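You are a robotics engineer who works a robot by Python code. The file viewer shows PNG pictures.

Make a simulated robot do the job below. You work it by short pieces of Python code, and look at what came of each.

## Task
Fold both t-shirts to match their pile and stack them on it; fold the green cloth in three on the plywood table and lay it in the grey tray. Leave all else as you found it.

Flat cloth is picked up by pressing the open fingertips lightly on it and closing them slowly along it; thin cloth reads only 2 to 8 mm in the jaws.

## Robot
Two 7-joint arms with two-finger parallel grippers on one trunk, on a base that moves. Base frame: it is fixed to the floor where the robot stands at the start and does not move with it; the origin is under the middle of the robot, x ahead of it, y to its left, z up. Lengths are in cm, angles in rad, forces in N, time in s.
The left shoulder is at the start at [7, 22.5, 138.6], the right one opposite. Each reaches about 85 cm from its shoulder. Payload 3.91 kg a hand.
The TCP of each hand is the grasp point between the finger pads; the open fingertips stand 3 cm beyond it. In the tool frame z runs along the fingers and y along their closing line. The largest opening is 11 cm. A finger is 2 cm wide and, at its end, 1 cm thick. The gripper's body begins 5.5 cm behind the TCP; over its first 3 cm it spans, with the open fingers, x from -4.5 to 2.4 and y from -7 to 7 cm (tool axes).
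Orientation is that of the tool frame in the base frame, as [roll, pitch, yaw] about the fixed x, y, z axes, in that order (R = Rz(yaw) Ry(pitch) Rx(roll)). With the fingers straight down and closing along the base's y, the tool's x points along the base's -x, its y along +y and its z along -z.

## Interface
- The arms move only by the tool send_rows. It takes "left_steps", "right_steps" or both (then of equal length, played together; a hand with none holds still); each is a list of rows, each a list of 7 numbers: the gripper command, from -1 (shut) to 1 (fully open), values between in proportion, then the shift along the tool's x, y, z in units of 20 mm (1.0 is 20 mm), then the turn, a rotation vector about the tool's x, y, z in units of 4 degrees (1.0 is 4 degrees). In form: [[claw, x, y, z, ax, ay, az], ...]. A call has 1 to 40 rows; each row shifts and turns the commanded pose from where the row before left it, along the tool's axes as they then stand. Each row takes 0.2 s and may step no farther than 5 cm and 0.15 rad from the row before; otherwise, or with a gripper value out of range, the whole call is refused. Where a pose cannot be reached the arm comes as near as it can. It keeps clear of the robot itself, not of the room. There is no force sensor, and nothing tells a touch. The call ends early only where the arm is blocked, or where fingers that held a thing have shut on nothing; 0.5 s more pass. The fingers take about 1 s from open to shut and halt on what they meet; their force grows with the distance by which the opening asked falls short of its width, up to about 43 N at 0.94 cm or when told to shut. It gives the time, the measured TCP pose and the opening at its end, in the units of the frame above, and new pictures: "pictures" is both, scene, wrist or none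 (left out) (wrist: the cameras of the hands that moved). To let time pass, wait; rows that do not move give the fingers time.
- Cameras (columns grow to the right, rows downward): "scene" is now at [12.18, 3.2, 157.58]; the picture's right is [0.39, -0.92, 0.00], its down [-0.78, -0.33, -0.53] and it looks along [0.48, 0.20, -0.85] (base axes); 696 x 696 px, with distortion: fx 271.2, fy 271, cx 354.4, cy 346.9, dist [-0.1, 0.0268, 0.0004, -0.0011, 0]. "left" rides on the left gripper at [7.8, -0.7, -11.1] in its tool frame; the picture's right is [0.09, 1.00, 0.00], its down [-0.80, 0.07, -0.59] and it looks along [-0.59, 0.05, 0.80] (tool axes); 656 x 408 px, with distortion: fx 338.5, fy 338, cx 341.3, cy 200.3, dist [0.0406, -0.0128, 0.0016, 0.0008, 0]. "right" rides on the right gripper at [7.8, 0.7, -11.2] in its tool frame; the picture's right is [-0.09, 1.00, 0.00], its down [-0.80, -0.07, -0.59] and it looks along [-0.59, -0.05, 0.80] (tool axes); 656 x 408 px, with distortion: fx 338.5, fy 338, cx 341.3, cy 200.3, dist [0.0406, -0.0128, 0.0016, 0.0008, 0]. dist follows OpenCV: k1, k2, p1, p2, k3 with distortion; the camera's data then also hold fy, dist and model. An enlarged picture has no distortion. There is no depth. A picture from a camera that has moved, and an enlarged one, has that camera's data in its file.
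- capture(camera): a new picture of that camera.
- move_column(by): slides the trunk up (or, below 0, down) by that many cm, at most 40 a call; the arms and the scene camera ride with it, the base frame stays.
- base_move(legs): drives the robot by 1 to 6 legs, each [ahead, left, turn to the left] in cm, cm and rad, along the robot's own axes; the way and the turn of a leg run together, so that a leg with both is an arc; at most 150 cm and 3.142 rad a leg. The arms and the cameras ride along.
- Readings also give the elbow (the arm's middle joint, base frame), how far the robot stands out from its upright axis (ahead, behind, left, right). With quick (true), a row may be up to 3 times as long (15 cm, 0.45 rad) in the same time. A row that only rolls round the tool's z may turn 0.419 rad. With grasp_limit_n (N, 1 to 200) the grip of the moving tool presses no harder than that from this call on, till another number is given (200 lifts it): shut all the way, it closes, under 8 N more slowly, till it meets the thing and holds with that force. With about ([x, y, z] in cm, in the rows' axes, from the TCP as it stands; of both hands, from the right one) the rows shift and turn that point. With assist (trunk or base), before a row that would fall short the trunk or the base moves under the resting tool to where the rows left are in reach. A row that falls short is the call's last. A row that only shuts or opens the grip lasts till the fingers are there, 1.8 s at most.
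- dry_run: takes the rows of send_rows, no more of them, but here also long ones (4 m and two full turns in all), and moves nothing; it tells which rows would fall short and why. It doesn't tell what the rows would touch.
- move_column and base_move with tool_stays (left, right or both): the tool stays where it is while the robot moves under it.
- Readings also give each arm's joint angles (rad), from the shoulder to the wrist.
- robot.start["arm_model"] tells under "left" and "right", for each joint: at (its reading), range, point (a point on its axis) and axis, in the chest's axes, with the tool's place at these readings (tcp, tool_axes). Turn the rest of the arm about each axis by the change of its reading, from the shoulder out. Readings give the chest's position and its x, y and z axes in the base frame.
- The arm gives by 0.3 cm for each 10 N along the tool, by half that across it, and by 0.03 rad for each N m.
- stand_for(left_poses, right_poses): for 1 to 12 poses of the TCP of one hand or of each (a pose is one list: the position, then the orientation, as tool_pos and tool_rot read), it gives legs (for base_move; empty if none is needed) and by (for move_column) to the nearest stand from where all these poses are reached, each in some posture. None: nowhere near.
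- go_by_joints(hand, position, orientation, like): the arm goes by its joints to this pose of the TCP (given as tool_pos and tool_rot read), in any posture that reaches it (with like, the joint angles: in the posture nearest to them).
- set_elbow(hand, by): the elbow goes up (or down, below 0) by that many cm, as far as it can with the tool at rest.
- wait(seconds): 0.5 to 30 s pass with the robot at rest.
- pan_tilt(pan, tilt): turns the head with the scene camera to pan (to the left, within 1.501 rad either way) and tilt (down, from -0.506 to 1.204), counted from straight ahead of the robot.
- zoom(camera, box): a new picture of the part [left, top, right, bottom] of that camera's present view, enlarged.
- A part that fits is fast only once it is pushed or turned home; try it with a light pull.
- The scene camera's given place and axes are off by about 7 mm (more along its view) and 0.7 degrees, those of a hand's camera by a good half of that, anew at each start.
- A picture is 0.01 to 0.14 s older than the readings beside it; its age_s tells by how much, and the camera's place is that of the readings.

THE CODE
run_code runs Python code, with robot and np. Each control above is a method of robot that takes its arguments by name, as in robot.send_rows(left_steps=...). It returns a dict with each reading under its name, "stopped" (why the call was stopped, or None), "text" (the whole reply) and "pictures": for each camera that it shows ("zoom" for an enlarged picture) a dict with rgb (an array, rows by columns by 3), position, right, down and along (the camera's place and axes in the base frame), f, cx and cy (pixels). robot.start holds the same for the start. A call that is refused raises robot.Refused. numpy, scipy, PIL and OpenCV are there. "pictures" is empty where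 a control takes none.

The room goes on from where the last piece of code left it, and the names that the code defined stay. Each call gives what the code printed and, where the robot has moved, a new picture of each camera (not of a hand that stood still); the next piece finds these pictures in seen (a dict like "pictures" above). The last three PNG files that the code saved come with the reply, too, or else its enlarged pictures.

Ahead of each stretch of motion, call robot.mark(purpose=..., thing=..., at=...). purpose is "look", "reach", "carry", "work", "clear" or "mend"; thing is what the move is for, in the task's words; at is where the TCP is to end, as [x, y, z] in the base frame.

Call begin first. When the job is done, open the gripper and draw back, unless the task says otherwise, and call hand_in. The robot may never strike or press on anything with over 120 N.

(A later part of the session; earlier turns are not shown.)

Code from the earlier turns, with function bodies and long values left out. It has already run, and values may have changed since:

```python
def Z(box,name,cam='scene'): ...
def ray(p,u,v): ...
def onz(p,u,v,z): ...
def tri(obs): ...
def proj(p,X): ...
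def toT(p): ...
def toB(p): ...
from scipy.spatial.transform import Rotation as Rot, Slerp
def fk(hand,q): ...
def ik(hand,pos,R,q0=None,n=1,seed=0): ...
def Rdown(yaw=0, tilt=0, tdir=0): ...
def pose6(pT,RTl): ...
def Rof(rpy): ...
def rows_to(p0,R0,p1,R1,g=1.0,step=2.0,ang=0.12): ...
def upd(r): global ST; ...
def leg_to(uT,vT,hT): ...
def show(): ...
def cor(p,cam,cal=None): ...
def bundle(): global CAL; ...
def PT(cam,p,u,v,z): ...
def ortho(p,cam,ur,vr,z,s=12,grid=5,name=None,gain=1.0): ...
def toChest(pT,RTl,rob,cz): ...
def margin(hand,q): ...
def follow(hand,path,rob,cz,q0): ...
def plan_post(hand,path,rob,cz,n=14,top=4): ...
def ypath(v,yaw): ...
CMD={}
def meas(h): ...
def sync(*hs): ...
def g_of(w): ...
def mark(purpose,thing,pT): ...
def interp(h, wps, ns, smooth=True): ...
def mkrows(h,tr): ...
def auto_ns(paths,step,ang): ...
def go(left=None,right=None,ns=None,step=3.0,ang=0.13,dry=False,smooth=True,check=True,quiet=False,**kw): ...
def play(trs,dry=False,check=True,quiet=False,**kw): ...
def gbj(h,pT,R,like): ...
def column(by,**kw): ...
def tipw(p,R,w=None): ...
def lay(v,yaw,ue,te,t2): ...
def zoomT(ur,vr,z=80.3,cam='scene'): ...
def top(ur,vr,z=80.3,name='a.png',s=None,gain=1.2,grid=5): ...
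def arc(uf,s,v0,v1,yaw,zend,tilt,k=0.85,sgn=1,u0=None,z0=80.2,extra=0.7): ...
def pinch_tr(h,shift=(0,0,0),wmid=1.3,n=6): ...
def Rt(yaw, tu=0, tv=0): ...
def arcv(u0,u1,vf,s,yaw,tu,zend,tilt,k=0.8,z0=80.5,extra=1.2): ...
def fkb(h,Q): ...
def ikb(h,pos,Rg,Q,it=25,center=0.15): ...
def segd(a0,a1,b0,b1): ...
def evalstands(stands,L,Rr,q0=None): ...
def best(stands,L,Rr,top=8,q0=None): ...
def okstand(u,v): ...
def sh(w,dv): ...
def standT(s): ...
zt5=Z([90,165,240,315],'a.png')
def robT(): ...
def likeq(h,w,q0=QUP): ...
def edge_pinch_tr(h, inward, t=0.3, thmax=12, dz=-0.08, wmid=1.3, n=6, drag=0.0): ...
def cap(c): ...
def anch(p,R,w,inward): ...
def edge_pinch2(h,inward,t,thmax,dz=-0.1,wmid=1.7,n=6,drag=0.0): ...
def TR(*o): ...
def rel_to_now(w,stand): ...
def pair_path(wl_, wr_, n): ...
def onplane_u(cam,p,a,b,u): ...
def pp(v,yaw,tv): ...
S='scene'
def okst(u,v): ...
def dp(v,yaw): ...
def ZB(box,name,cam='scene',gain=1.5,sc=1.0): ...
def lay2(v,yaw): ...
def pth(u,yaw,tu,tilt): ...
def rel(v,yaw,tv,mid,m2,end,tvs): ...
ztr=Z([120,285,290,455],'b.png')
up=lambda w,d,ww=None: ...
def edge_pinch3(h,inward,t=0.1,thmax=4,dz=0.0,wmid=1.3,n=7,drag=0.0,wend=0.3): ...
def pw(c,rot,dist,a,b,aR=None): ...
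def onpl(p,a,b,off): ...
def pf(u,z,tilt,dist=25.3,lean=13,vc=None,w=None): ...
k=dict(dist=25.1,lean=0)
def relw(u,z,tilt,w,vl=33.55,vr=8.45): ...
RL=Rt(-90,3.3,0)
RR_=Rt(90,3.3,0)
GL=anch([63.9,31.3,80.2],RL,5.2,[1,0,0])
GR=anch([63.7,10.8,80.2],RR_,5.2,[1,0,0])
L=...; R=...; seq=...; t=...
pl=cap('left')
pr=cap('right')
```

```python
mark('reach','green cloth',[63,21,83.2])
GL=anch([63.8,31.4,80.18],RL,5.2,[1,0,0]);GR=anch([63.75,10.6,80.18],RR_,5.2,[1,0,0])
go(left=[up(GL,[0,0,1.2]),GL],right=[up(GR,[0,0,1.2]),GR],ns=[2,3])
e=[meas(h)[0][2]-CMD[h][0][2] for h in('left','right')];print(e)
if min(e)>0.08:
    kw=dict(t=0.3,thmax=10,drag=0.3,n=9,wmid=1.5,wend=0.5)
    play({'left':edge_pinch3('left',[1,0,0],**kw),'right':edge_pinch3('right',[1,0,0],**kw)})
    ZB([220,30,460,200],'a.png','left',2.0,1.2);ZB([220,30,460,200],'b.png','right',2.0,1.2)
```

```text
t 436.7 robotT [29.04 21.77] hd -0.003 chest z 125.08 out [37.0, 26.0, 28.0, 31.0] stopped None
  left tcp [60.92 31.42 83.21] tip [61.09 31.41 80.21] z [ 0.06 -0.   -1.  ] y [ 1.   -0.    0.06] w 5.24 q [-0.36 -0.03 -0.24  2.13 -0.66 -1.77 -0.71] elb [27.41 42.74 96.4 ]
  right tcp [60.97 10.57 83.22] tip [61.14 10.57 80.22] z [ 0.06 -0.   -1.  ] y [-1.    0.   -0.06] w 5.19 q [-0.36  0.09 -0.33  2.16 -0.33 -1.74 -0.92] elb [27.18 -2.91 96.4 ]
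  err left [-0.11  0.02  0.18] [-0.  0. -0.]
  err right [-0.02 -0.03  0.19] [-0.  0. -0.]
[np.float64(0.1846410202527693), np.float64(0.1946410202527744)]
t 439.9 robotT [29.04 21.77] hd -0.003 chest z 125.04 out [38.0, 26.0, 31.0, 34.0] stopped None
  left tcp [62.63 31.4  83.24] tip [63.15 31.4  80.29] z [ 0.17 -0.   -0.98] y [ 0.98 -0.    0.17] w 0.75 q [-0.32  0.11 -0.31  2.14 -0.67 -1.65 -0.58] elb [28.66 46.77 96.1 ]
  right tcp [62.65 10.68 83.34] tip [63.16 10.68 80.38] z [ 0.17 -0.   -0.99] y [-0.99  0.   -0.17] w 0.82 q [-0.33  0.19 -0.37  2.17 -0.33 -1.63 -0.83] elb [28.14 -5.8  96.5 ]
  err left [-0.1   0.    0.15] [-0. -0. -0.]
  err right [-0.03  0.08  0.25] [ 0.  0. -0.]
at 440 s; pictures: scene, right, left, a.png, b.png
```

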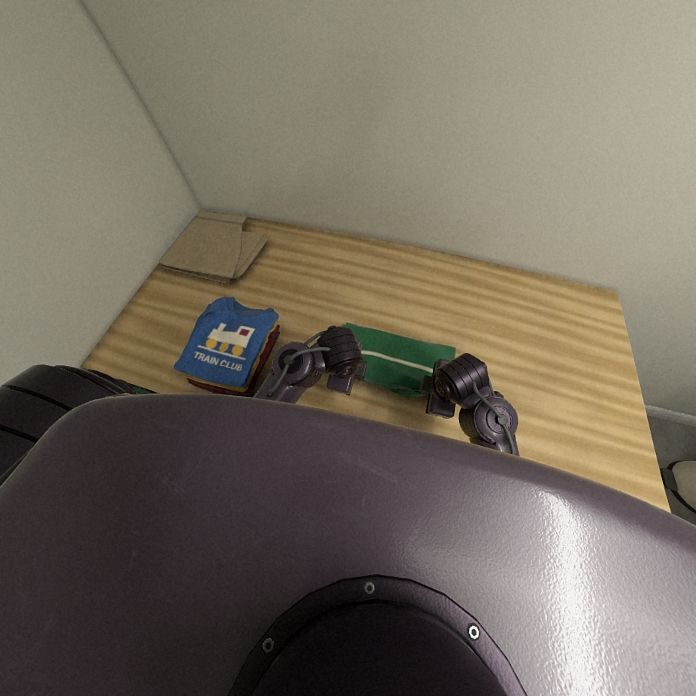

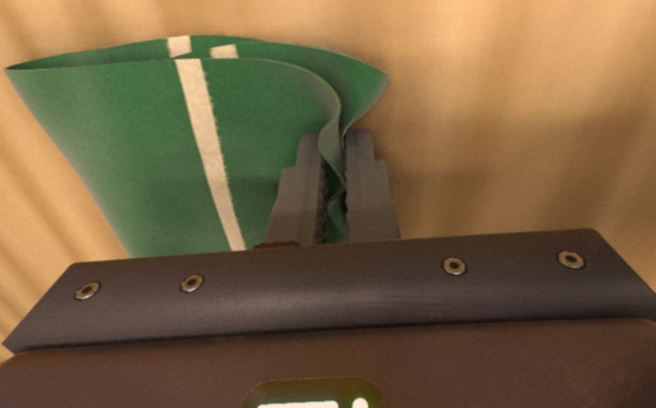

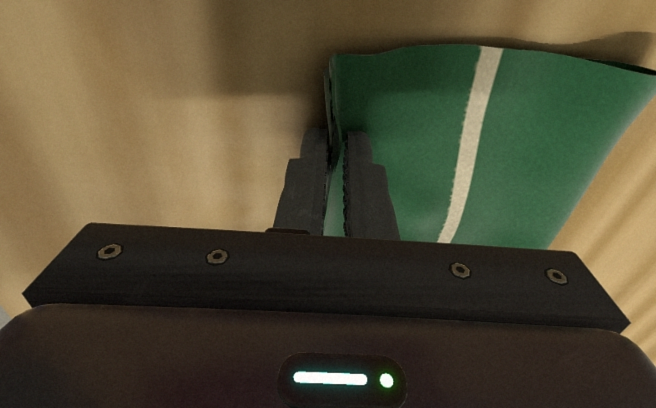

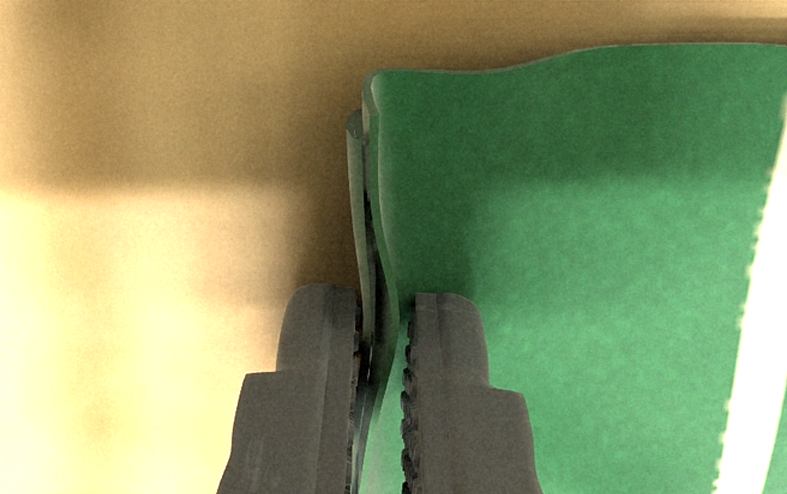

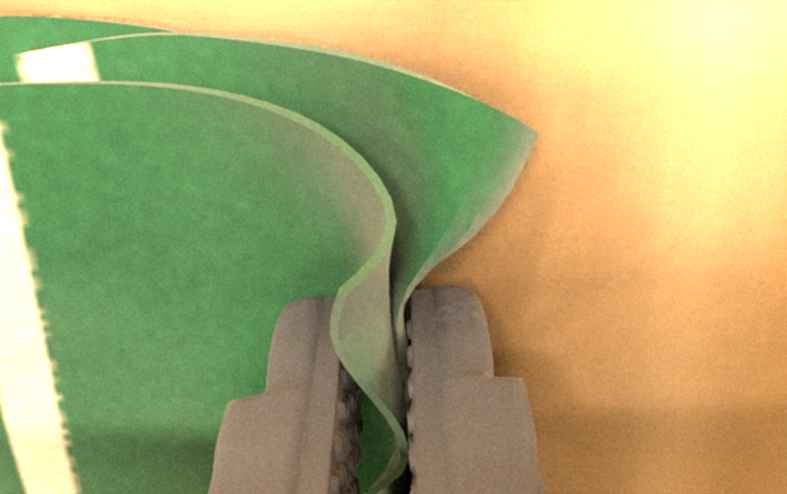

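```python
mark('carry','green cloth',[22.5,80,84])
k=dict(dist=20.8,lean=0,vc=21.0)
seq=[pf(63.6,82,9,**k),pf(67,87,6,**k)]
L=[w[0] for w in seq];R=[w[1] for w in seq]
t=go(left=L,right=R,ns=[3,4],dry=True)
if 'fall short' not in t:
    go(left=L,right=R,ns=[3,4]);ZB([220,30,460,200],'a.png','left',2.0,1.2);ZB([220,30,460,200],'b.png','right',2.0,1.2)
```

```text
7 rows: every row is in reach
t 442.3 robotT [29.03 21.78] hd -0.003 chest z 125.02 out [43.0, 26.0, 29.0, 28.0] stopped None
  left tcp [66.66 31.5  89.97] tip [66.97 31.5  86.99] z [ 0.1  -0.   -0.99] y [ 0.99 -0.    0.1 ] w 0.29 q [-0.18 -0.15 -0.22  2.15 -0.55 -1.95 -0.88] elb [32.92 39.34 95.5 ]
  right tcp [66.69 10.64 89.99] tip [67.   10.63 87.01] z [ 0.11 -0.   -0.99] y [-0.99 -0.   -0.11] w 0.29 q [-0.17 -0.03 -0.28  2.17 -0.31 -1.93 -1.02] elb [32.99  0.62 95.2 ]
  err left [-0.03  0.1  -0.01] [ 0.  0. -0.]
  err right [-0.    0.04  0.01] [-0. -0. -0.]
at 443 s; pictures: scene, right, left, a.png, b.png
```

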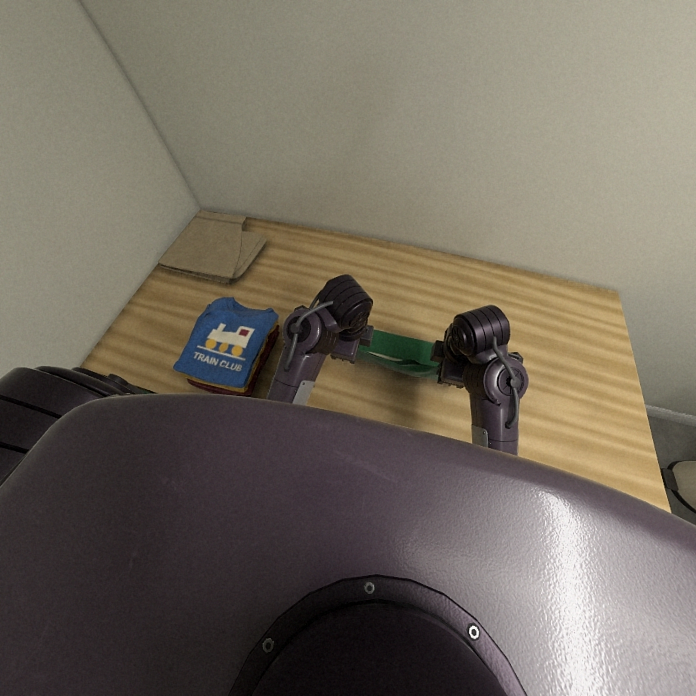

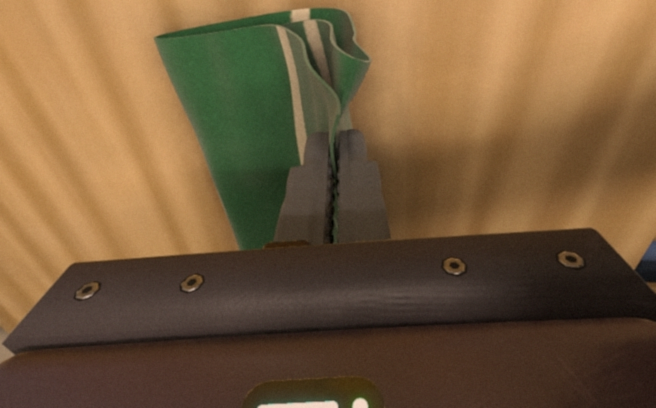

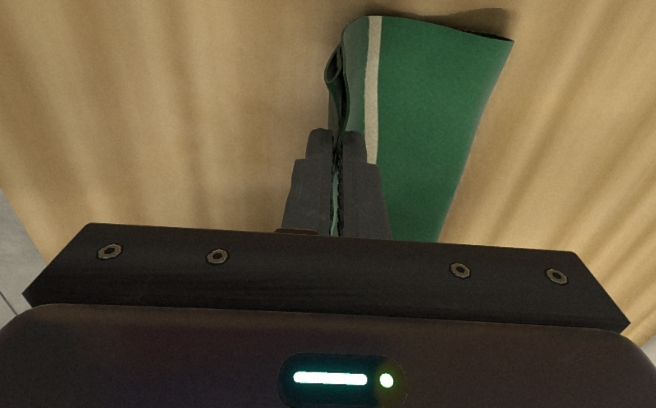

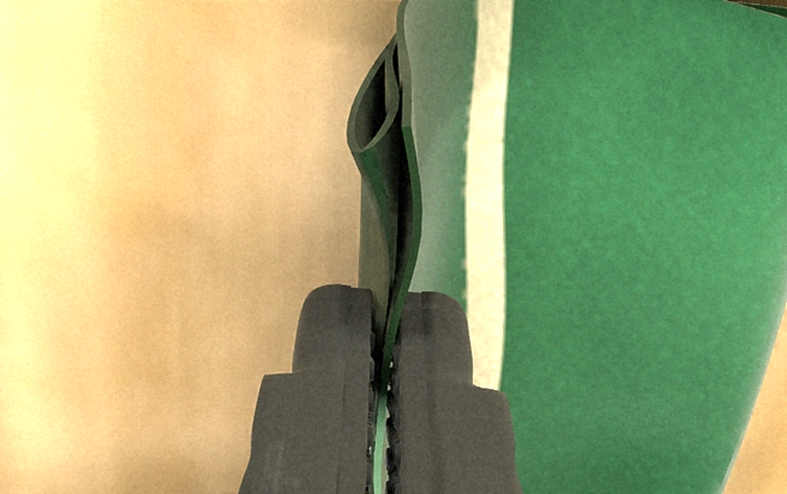

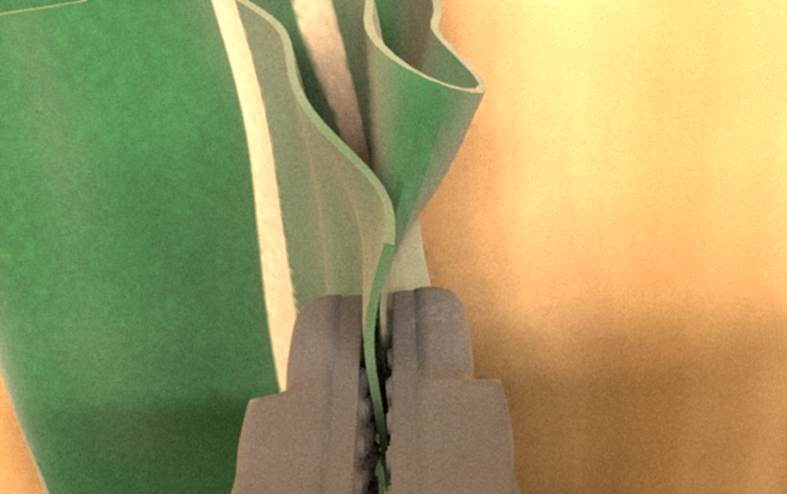

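```python
column(10)
seq=[pf(74,103,12,**k),pf(88,109,20,**k)]
L=[w[0] for w in seq];R=[w[1] for w in seq]
t=go(left=L,right=R,ns=[4,6],dry=True)
if 'fall short' not in t: go(left=L,right=R,ns=[4,6])
print(okst(22.5,28),leg_to(22.5,28,np.pi/2))
```

```text
10 rows: every row is in reach
t 446.9 robotT [29.04 21.77] hd -0.003 chest z 135.0 out [61.0, 26.0, 29.0, 29.0] stopped None
  left tcp [ 86.93  31.51 111.87] tip [ 87.95  31.5  109.05] z [ 0.34 -0.   -0.94] y [0.94 0.   0.34] w 0.29 q [ 0.48 -0.12 -0.19  1.74 -0.3  -1.9  -1.08] elb [ 51.71  39.95 109.6 ]
  right tcp [ 87.02  10.59 111.81] tip [ 88.04  10.6  108.99] z [ 0.34  0.   -0.94] y [-0.94  0.   -0.34] w 0.29 q [ 0.48 -0.12 -0.16  1.74 -0.3  -1.9  -1.1 ] elb [ 51.51   3.18 109.5 ]
  err left [-0.04  0.11  0.05] [-0.  0.  0.]
  err right [ 0.05 -0.01 -0.01] [ 0.  0. -0.]
True [-0.2596026062246474, 10.026538632635008, 1.5737963267948964]
at 447 s; pictures: scene, right, left
```

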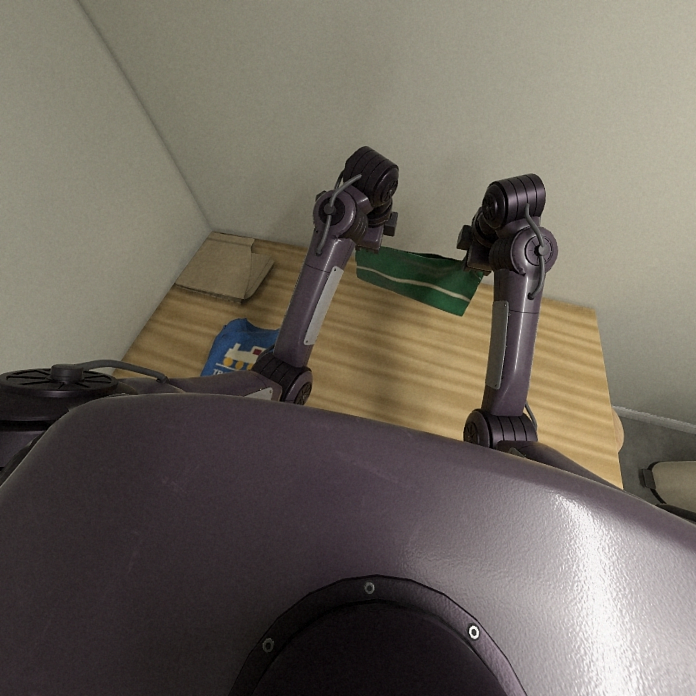

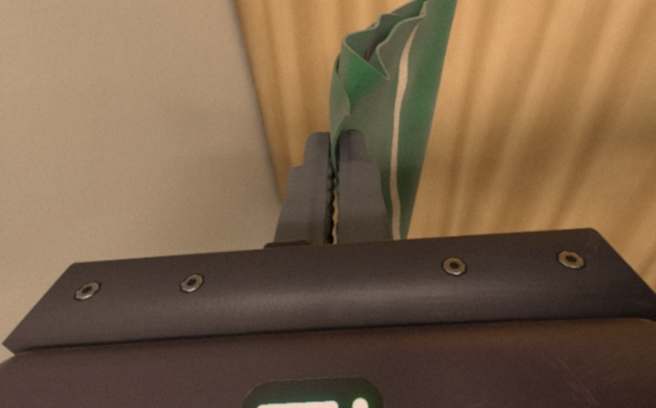

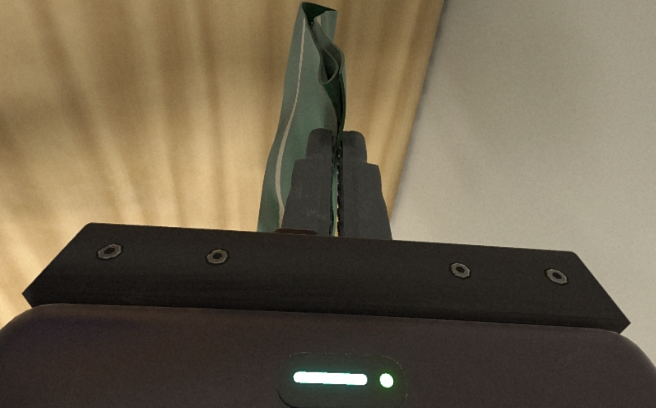

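```python
r=upd(robot.base_move(legs=[leg_to(22.5,28,np.pi/2)]));sync();show()
zh2=ZB([330,200,510,380],'a.png','scene',1.6,1.3)
zt9=top((-3,48),(68,108),83.8,name='b.png',gain=1.6)
```

```text
t 453.6 robotT [22.58 27.93] hd 1.555 chest z 135.0 out [61.0, 26.0, 29.0, 29.0] stopped None
  left tcp [ 13.74  85.9  111.81] tip [ 13.75  86.93 108.99] z [ 0.    0.34 -0.94] y [0.01 0.94 0.34] w 0.29 q [ 0.48 -0.12 -0.2   1.74 -0.3  -1.9  -1.07] elb [  4.54  50.78 109.6 ]
  right tcp [ 34.61  85.69 111.8 ] tip [ 34.62  86.71 108.98] z [ 0.    0.34 -0.94] y [-0.02 -0.94 -0.34] w 0.27 q [ 0.48 -0.12 -0.17  1.74 -0.3  -1.9  -1.1 ] elb [ 41.52  50.06 109.6 ]
at 454 s; pictures: scene, right, left, a.png, b.png
```

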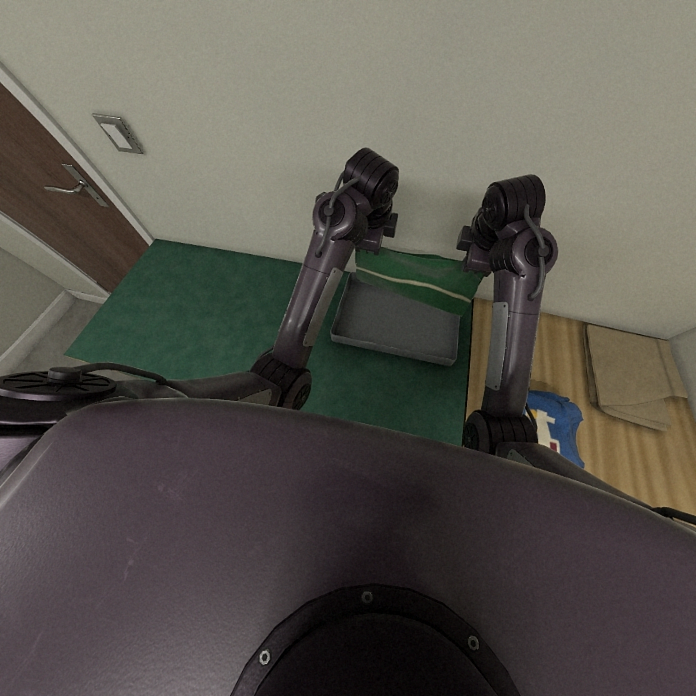

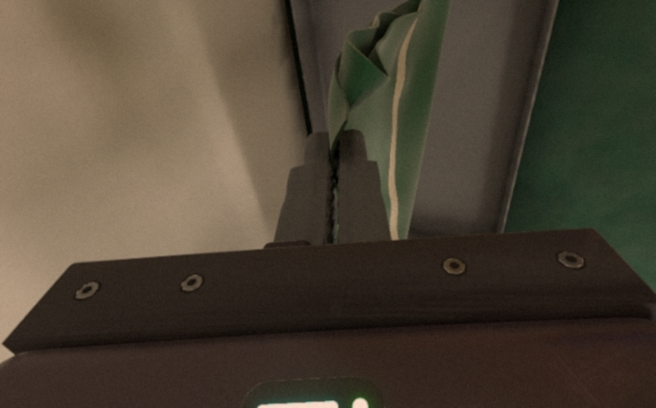

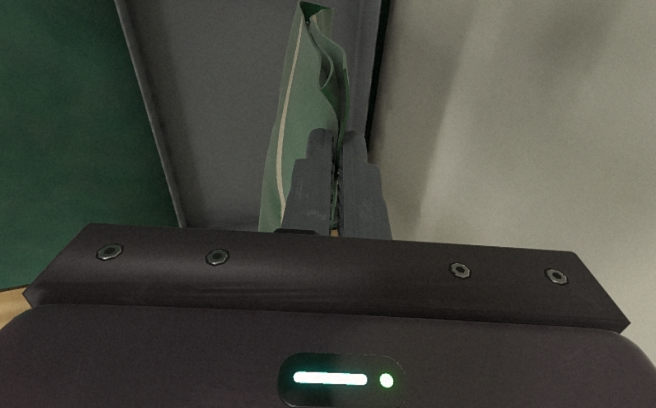

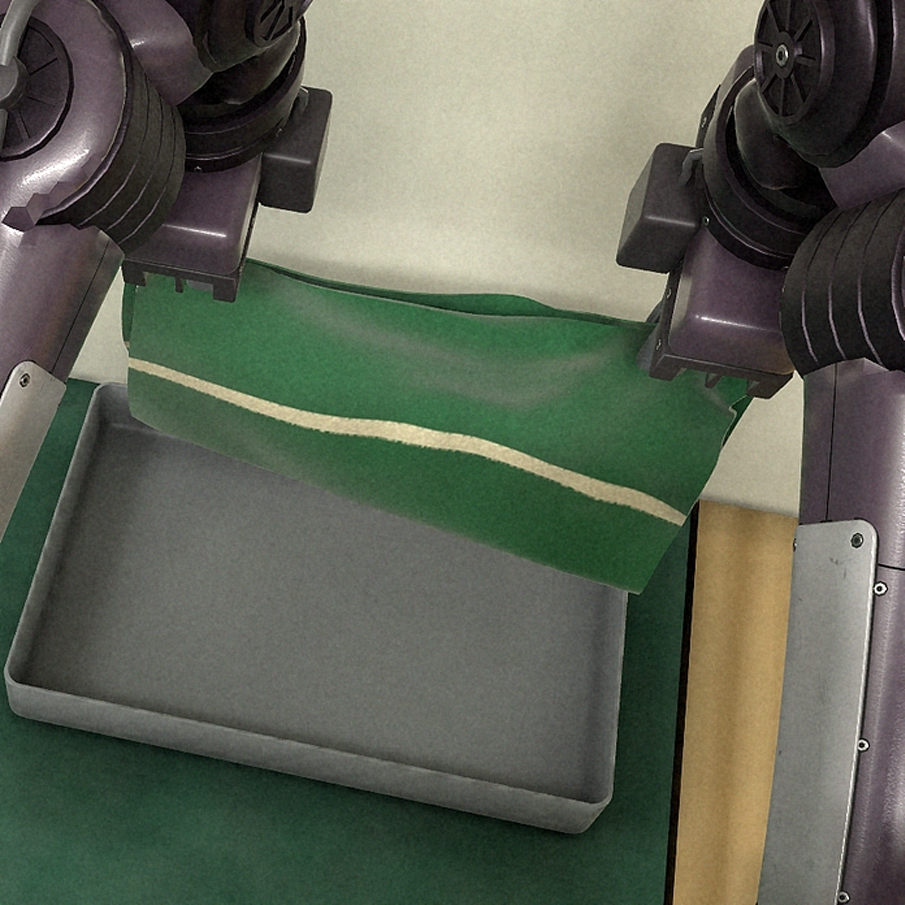

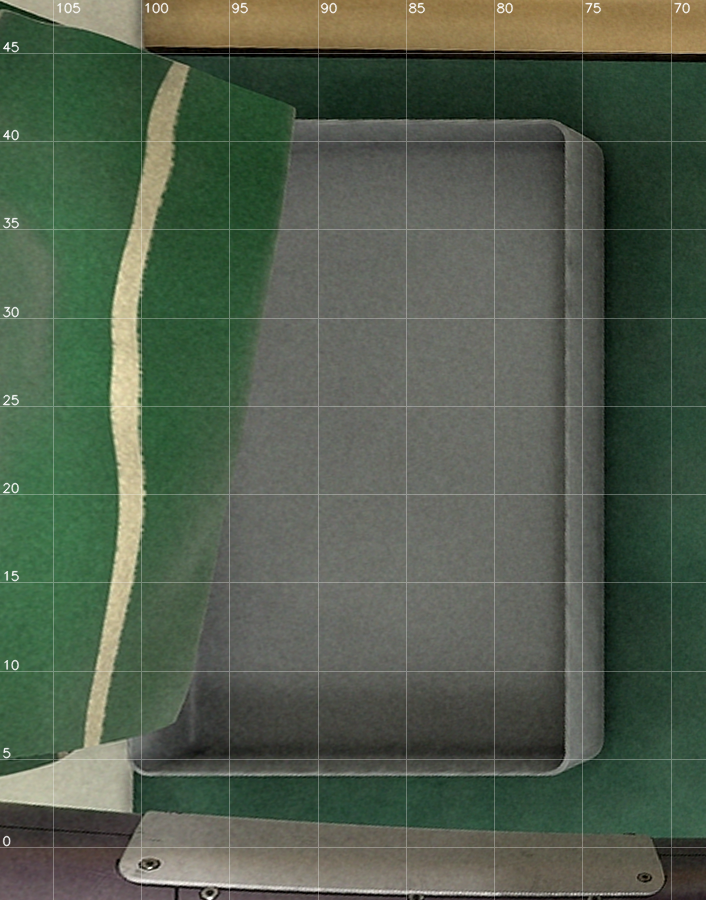

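```python
pl=cap('left');pr=cap('right')
print('foot FR',TR((S,zh2,583/1.3,833/1.3),(S,ztr,597,282),(S,zt5,621,302)))
print('foot FL',TR((S,zh2,13/1.3,713/1.3),(S,zt5,213,507)))
print('rim FL',TR((S,zh2,7/1.3,678/1.3),(S,zt5,172,472)))
print('rim BL',TR((S,zh2,101/1.3,385/1.3),(S,zt5,72,298)))
print('floor BL',TR((S,zh2,112/1.3,425/1.3),(S,zt5,118,332)))
print('botL',TR((S,zh2,131/1.3,417/1.3),('left',pl,302,2)))
def onv(p,a,b,v):
    o,d=ray(cor(p,S),a,b);o=toT(o);d=toT(d);return (o+d*(v-o[1])/d[1]).round(1)
for v in (82,84,86,88): print(v,onv(zh2,131/1.3,417/1.3,v),onv(zh2,640/1.3,594/1.3,v),onv(zh2,130/1.3,363/1.3,v),onv(zh2,685/1.3,520/1.3,v))
zr=ZB([260,0,500,240],'a.png','right',1.8,1.3);zl=ZB([210,0,450,240],'b.png','left',1.8,1.3)
```

```text
foot FR (array([40.61, 75.78, 80.22]), [0.18, 0.1, 0.12])
foot FL (array([ 4.76, 75.3 , 80.93]), [0.1, 0.1])
rim FL (array([ 4.64, 75.77, 84.56]), [0.01, 0.01])
rim BL (array([ 4.64, 99.59, 84.61]), [0.02, 0.02])
floor BL (array([ 5.3 , 99.31, 81.  ]), [0.15, 0.15])
botL (array([ 9.42, 89.12, 94.53]), [0.17, 0.17])
82 [ 10.9  82.  102.9] [38.2 82.  96.5] [ 10.9  82.  106.7] [ 38.   82.  102.8]
84 [ 10.5  84.  100.5] [39.  84.  93.8] [ 10.4  84.  104.5] [ 38.9  84.  100.4]
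86 [10.  86.  98.1] [39.8 86.  91.1] [  9.9  86.  102.3] [39.7 86.  98. ]
88 [ 9.5 88.  95.7] [40.6 88.  88.4] [  9.5  88.  100.1] [40.5 88.  95.7]
at 457 s; pictures: a.png, b.png
```

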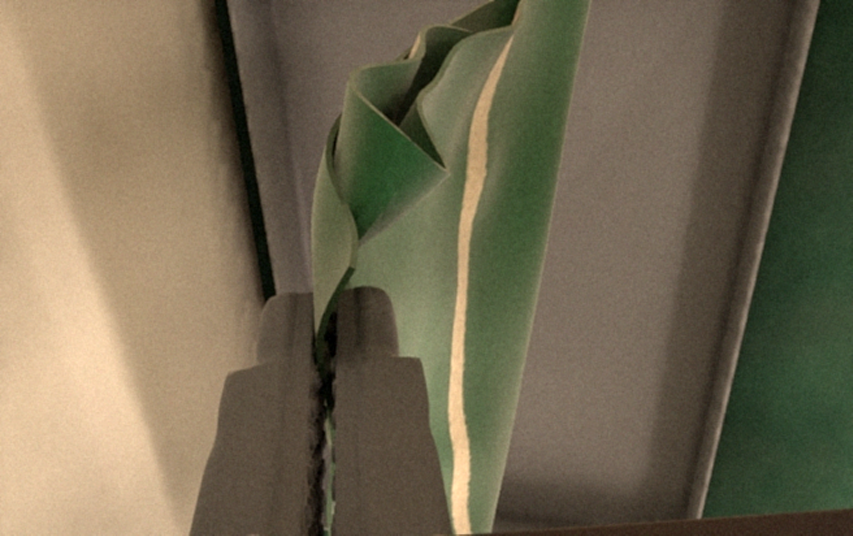

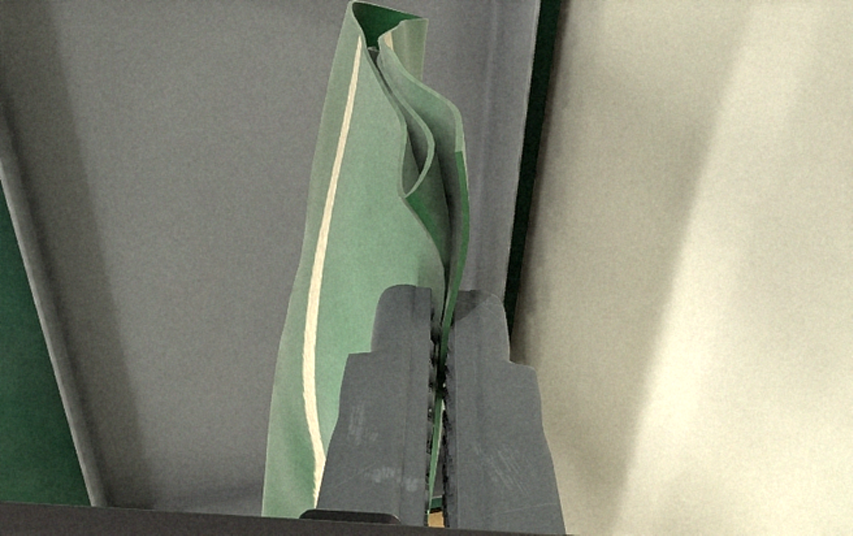

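```python
def rayT(c,p,a,b):
    o,d=ray(cor(p,c),a,b);return toT(o),toT(d)
def lineVZ(*obs):
    A=[];B=[]
    for c,p,a,b in obs:
        o,d=rayT(c,p,a,b);n=np.array([d[2],-d[1]]);n/=np.linalg.norm(n);A.append(n);B.append(n@o[1:])
    x=np.linalg.lstsq(np.array(A),np.array(B),rcond=None)[0];return x.round(2),(np.array(A)@x-B).round(2)
s=1.3
print('front rim',lineVZ((S,zh2,300/s,742/s),('right',zr,765/s,250/s),('left',zl,33/s,280/s)))
print('back rim',lineVZ((S,zh2,115/s,383/s),('right',zr,255/s,200/s),('left',zl,517/s,200/s)))
print('back floor',lineVZ((S,zh2,122/s,427/s),('right',zr,297/s,200/s),('left',zl,487/s,200/s)))
print('back floor2',lineVZ((S,ztr,230,277),('right',zr,297/s,200/s),('left',zl,487/s,200/s)))
print('wall foot',PT('right',zr,212/s,30/s,80),PT('left',zl,560/s,30/s,80))
```

```text
front rim (array([75.8 , 84.18]), array([ 0.  , -0.12,  0.12]))
back rim (array([101.97,  82.4 ]), array([-0.03,  0.27, -0.24]))
back floor (array([101.67,  78.12]), array([ 0.  , -0.05,  0.05]))
back floor2 (array([100.63,  80.37]), array([ 0.  , -0.07,  0.07]))
wall foot [ 36.33 104.4   80.  ] [ 12.3  104.24  80.  ]
at 457 s; pictures: none, as the robot has not moved
```

```python
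def pt(v,z,tilt,yaw=0,dist=20.8,uc=22.7,w=None):
    Rz=Rot.from_euler('z',90+yaw,degrees=True).as_matrix();d=Rz@np.array([0,dist/2,0]);c=np.array([uc,v,z]);f=Rz@np.array([-1.,0,0])
    RL_,RRr=Rz@Rt(-90,tilt,0),Rz@Rt(90,tilt,0)
    if w: return anch(c+d,RL_,w,f),anch(c-d,RRr,w,f)
    return tipw(c+d,RL_,w),tipw(c-d,RRr,w)
seq=[pt(94.5,102,28,7),pt(96.6,96.3,30,9.5),pt(95.6,94.3,31,9),pt(92.2,91.4,32,6),pt(87.6,86.7,35,2),pt(83.7,82.3,38,0)]
L=[w[0] for w in seq];R=[w[1] for w in seq];ns=[5,4,2,3,4,5]
t=go(left=L,right=R,ns=ns,dry=True)
if 'fall short' not in t:
    go(left=L,right=R,ns=ns);zz=top((-1,46),(70,106),81,gain=1.6)
```

```text
23 rows: every row is in reach
t 465.0 robotT [22.58 27.93] hd 1.555 chest z 134.98 out [57.0, 26.0, 41.0, 37.0] stopped None
  left tcp [12.25 81.84 84.72] tip [12.24 83.68 82.35] z [-0.    0.61 -0.79] y [0.   0.79 0.61] w 0.29 q [ 0.22  0.41 -0.83  1.52  0.14 -0.93 -0.77] elb [-10.22  42.97 107.9 ]
  right tcp [33.03 81.79 84.69] tip [33.02 83.63 82.32] z [-0.    0.61 -0.79] y [ 0.   -0.79 -0.61] w 0.27 q [ 0.15  0.28 -0.72  1.49  0.21 -0.91 -1.01] elb [ 52.4   40.31 106.4 ]
  err left [-0.05 -0.01  0.06] [-0.  0.  0.]
  err right [-0.07 -0.06  0.03] [-0. -0.  0.]
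at 465 s; pictures: scene, right, left, a.png
```

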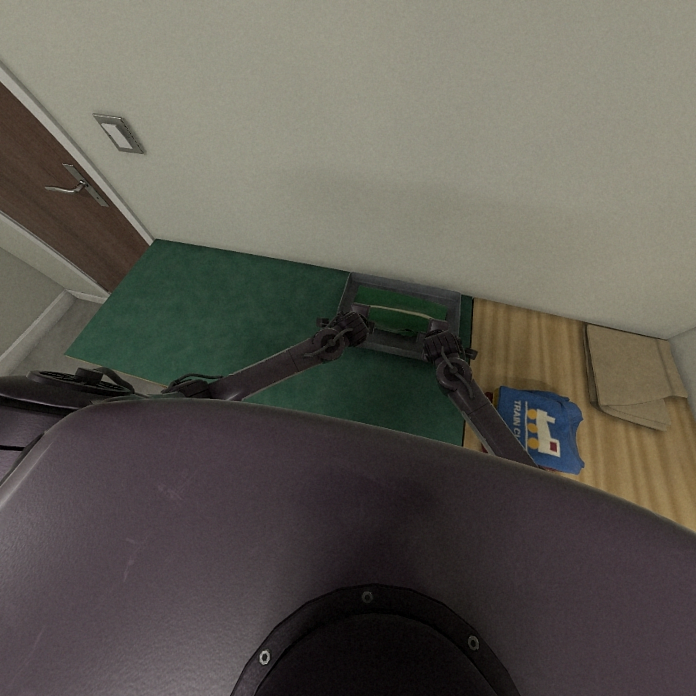

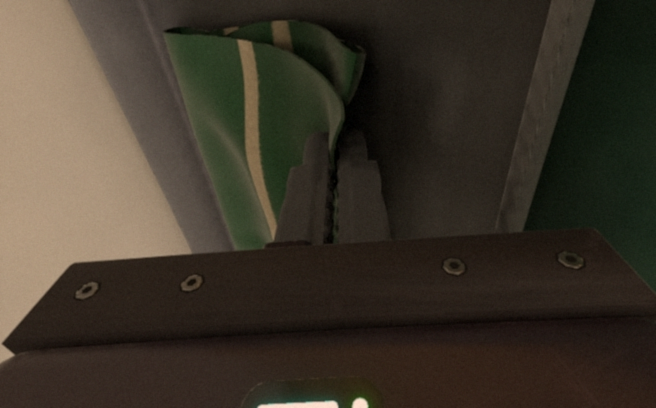

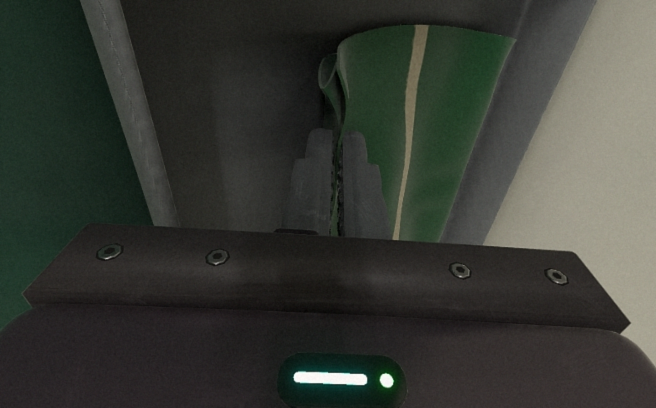

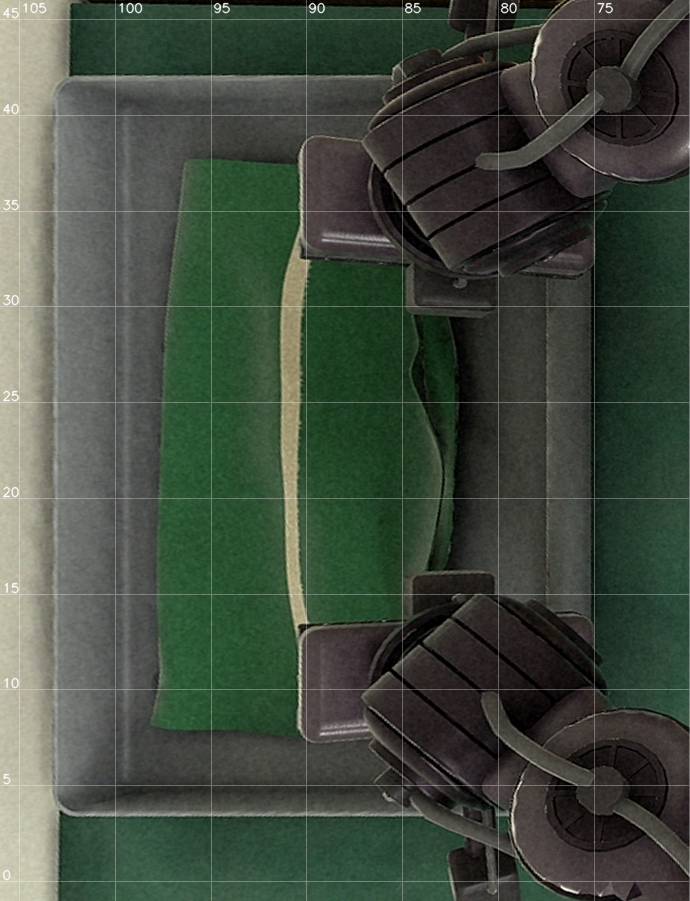

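```python
mark('clear','green cloth',[22.7,72,104])
seq=[pt(83.2,82.1,40),pt(83.0,82.1,40,w=1.8),pt(82.7,82.15,40,w=2.0),pt(80.5,83.2,33,w=2.0),pt(79.8,88,25,w=2.6),pt(76,101,15,dist=44,w=6)]
L=[w[0] for w in seq];R=[w[1] for w in seq];ns=[2,3,2,4,3,7]
t=go(left=L,right=R,ns=ns,dry=True)
if 'fall short' not in t:
    go(left=L,right=R,ns=ns);zz=top((-1,46),(70,106),81,gain=1.7)
```

```text
21 rows: every row is in reach
t 469.7 robotT [22.58 27.93] hd 1.555 chest z 134.97 out [55.0, 26.0, 33.0, 32.0] stopped None
  left tcp [  0.67  78.07 104.77] tip [  0.68  78.85 101.87] z [ 0.    0.26 -0.97] y [0.   0.97 0.26] w 6.01 q [ 0.17 -0.17  0.2   1.99 -0.48 -1.9  -1.31] elb [  5.17  42.17 106.1 ]
  right tcp [ 44.65  78.05 104.75] tip [ 44.64  78.82 101.85] z [-0.    0.26 -0.97] y [ 0.   -0.97 -0.26] w 5.98 q [ 0.16 -0.07  0.05  1.98 -0.21 -1.87 -1.44] elb [ 43.19  41.34 105.8 ]
  err left [-0.03 -0.05  0.1 ] [-0.   -0.   -0.01]
  err right [-0.05 -0.07  0.08] [-0.  0.  0.]
at 470 s; pictures: scene, right, left, a.png
```

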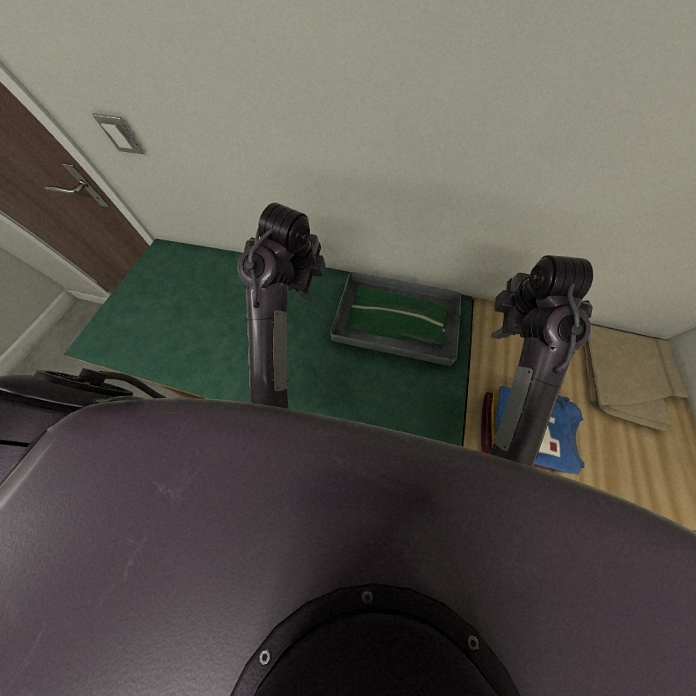

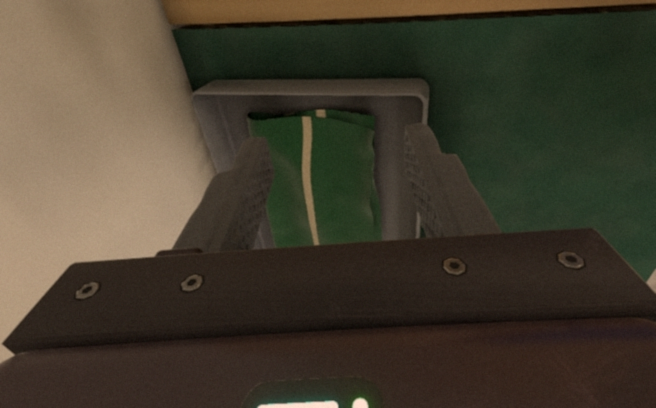

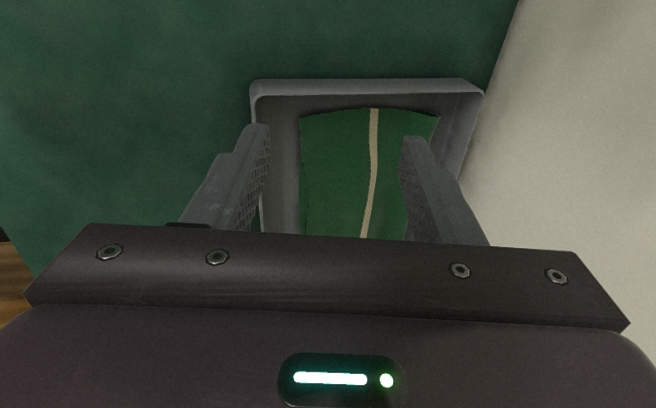

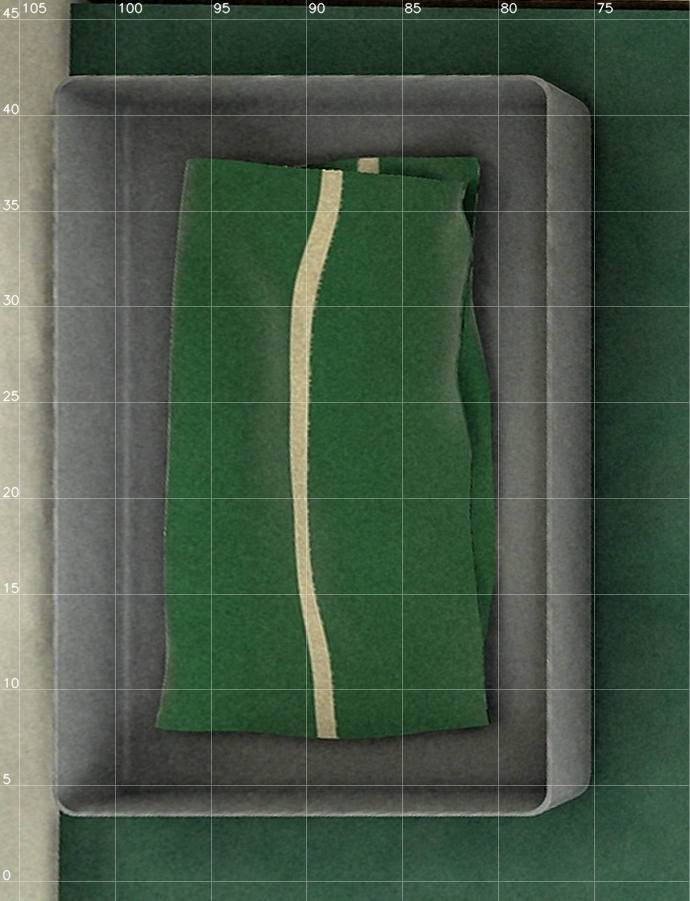

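```python
za=ZB([325,250,470,395],'a.png','scene',2.0,1.3)
zr=ZB([190,70,440,250],'b.png','right',2.4,1.3)
zp=ZB([465,355,605,495],'c.png','scene',1.5,1.2)
```

```text
at 470 s; pictures: a.png, b.png, c.png
```

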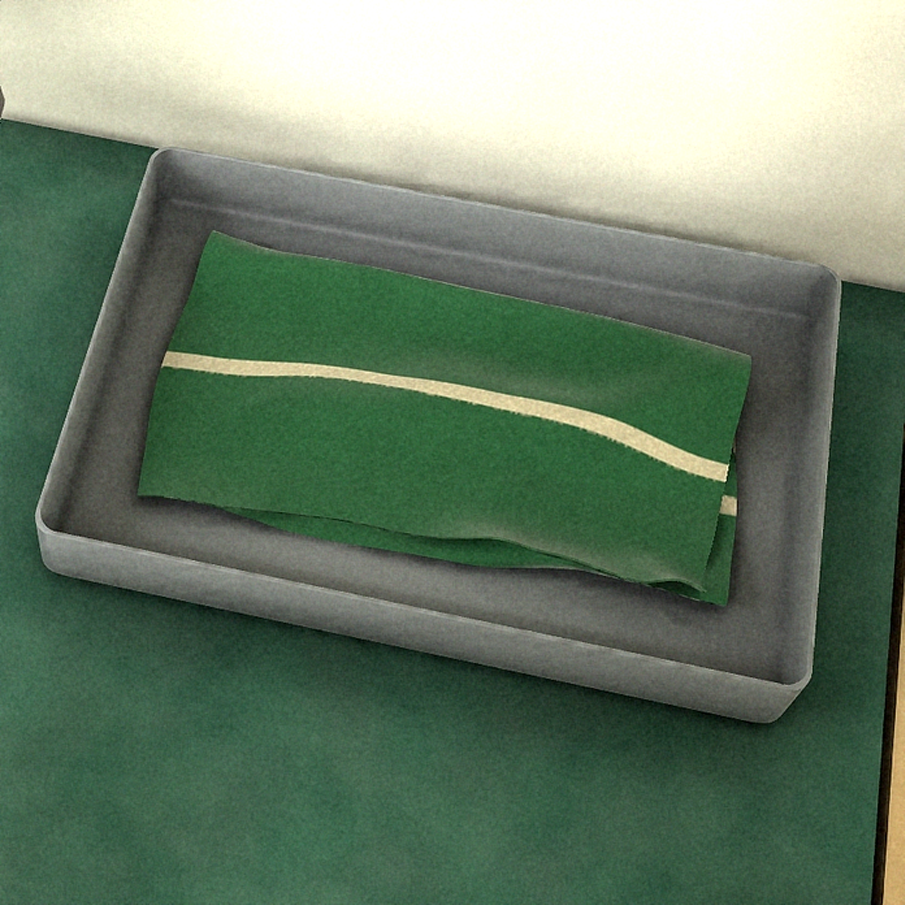

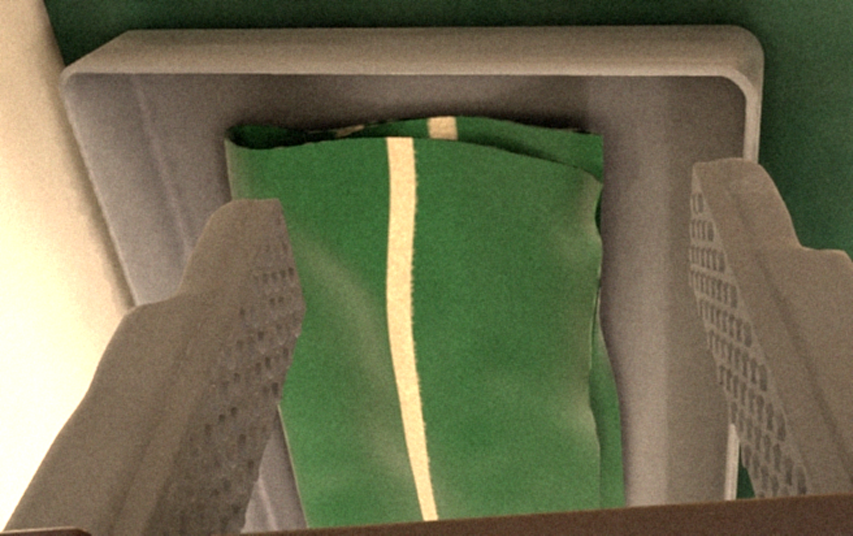

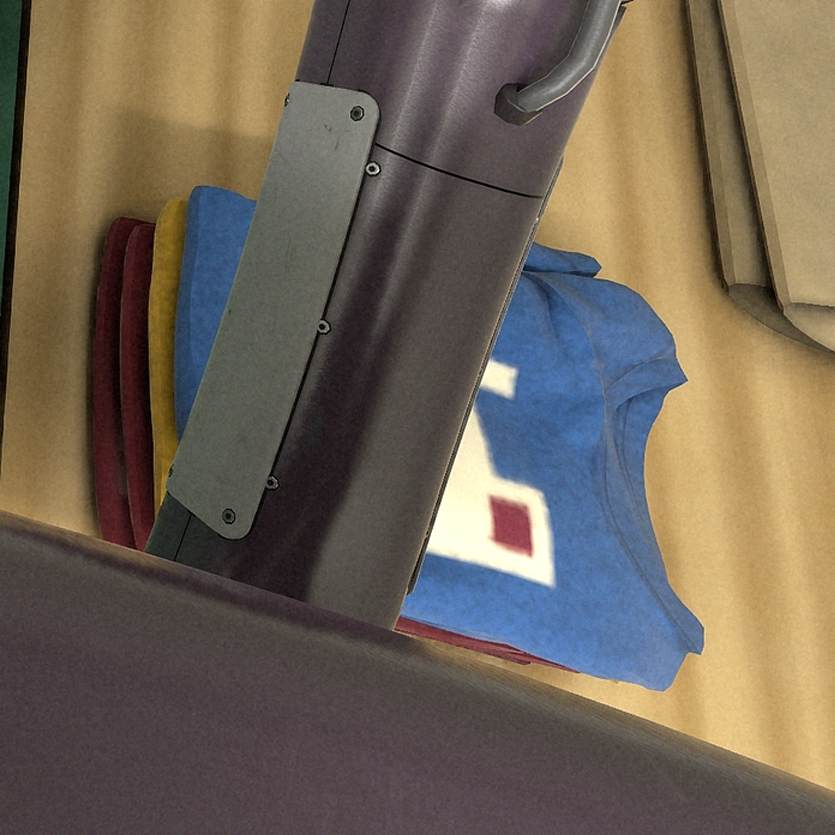

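Request:
hand_in()

```text
Handed in.
```

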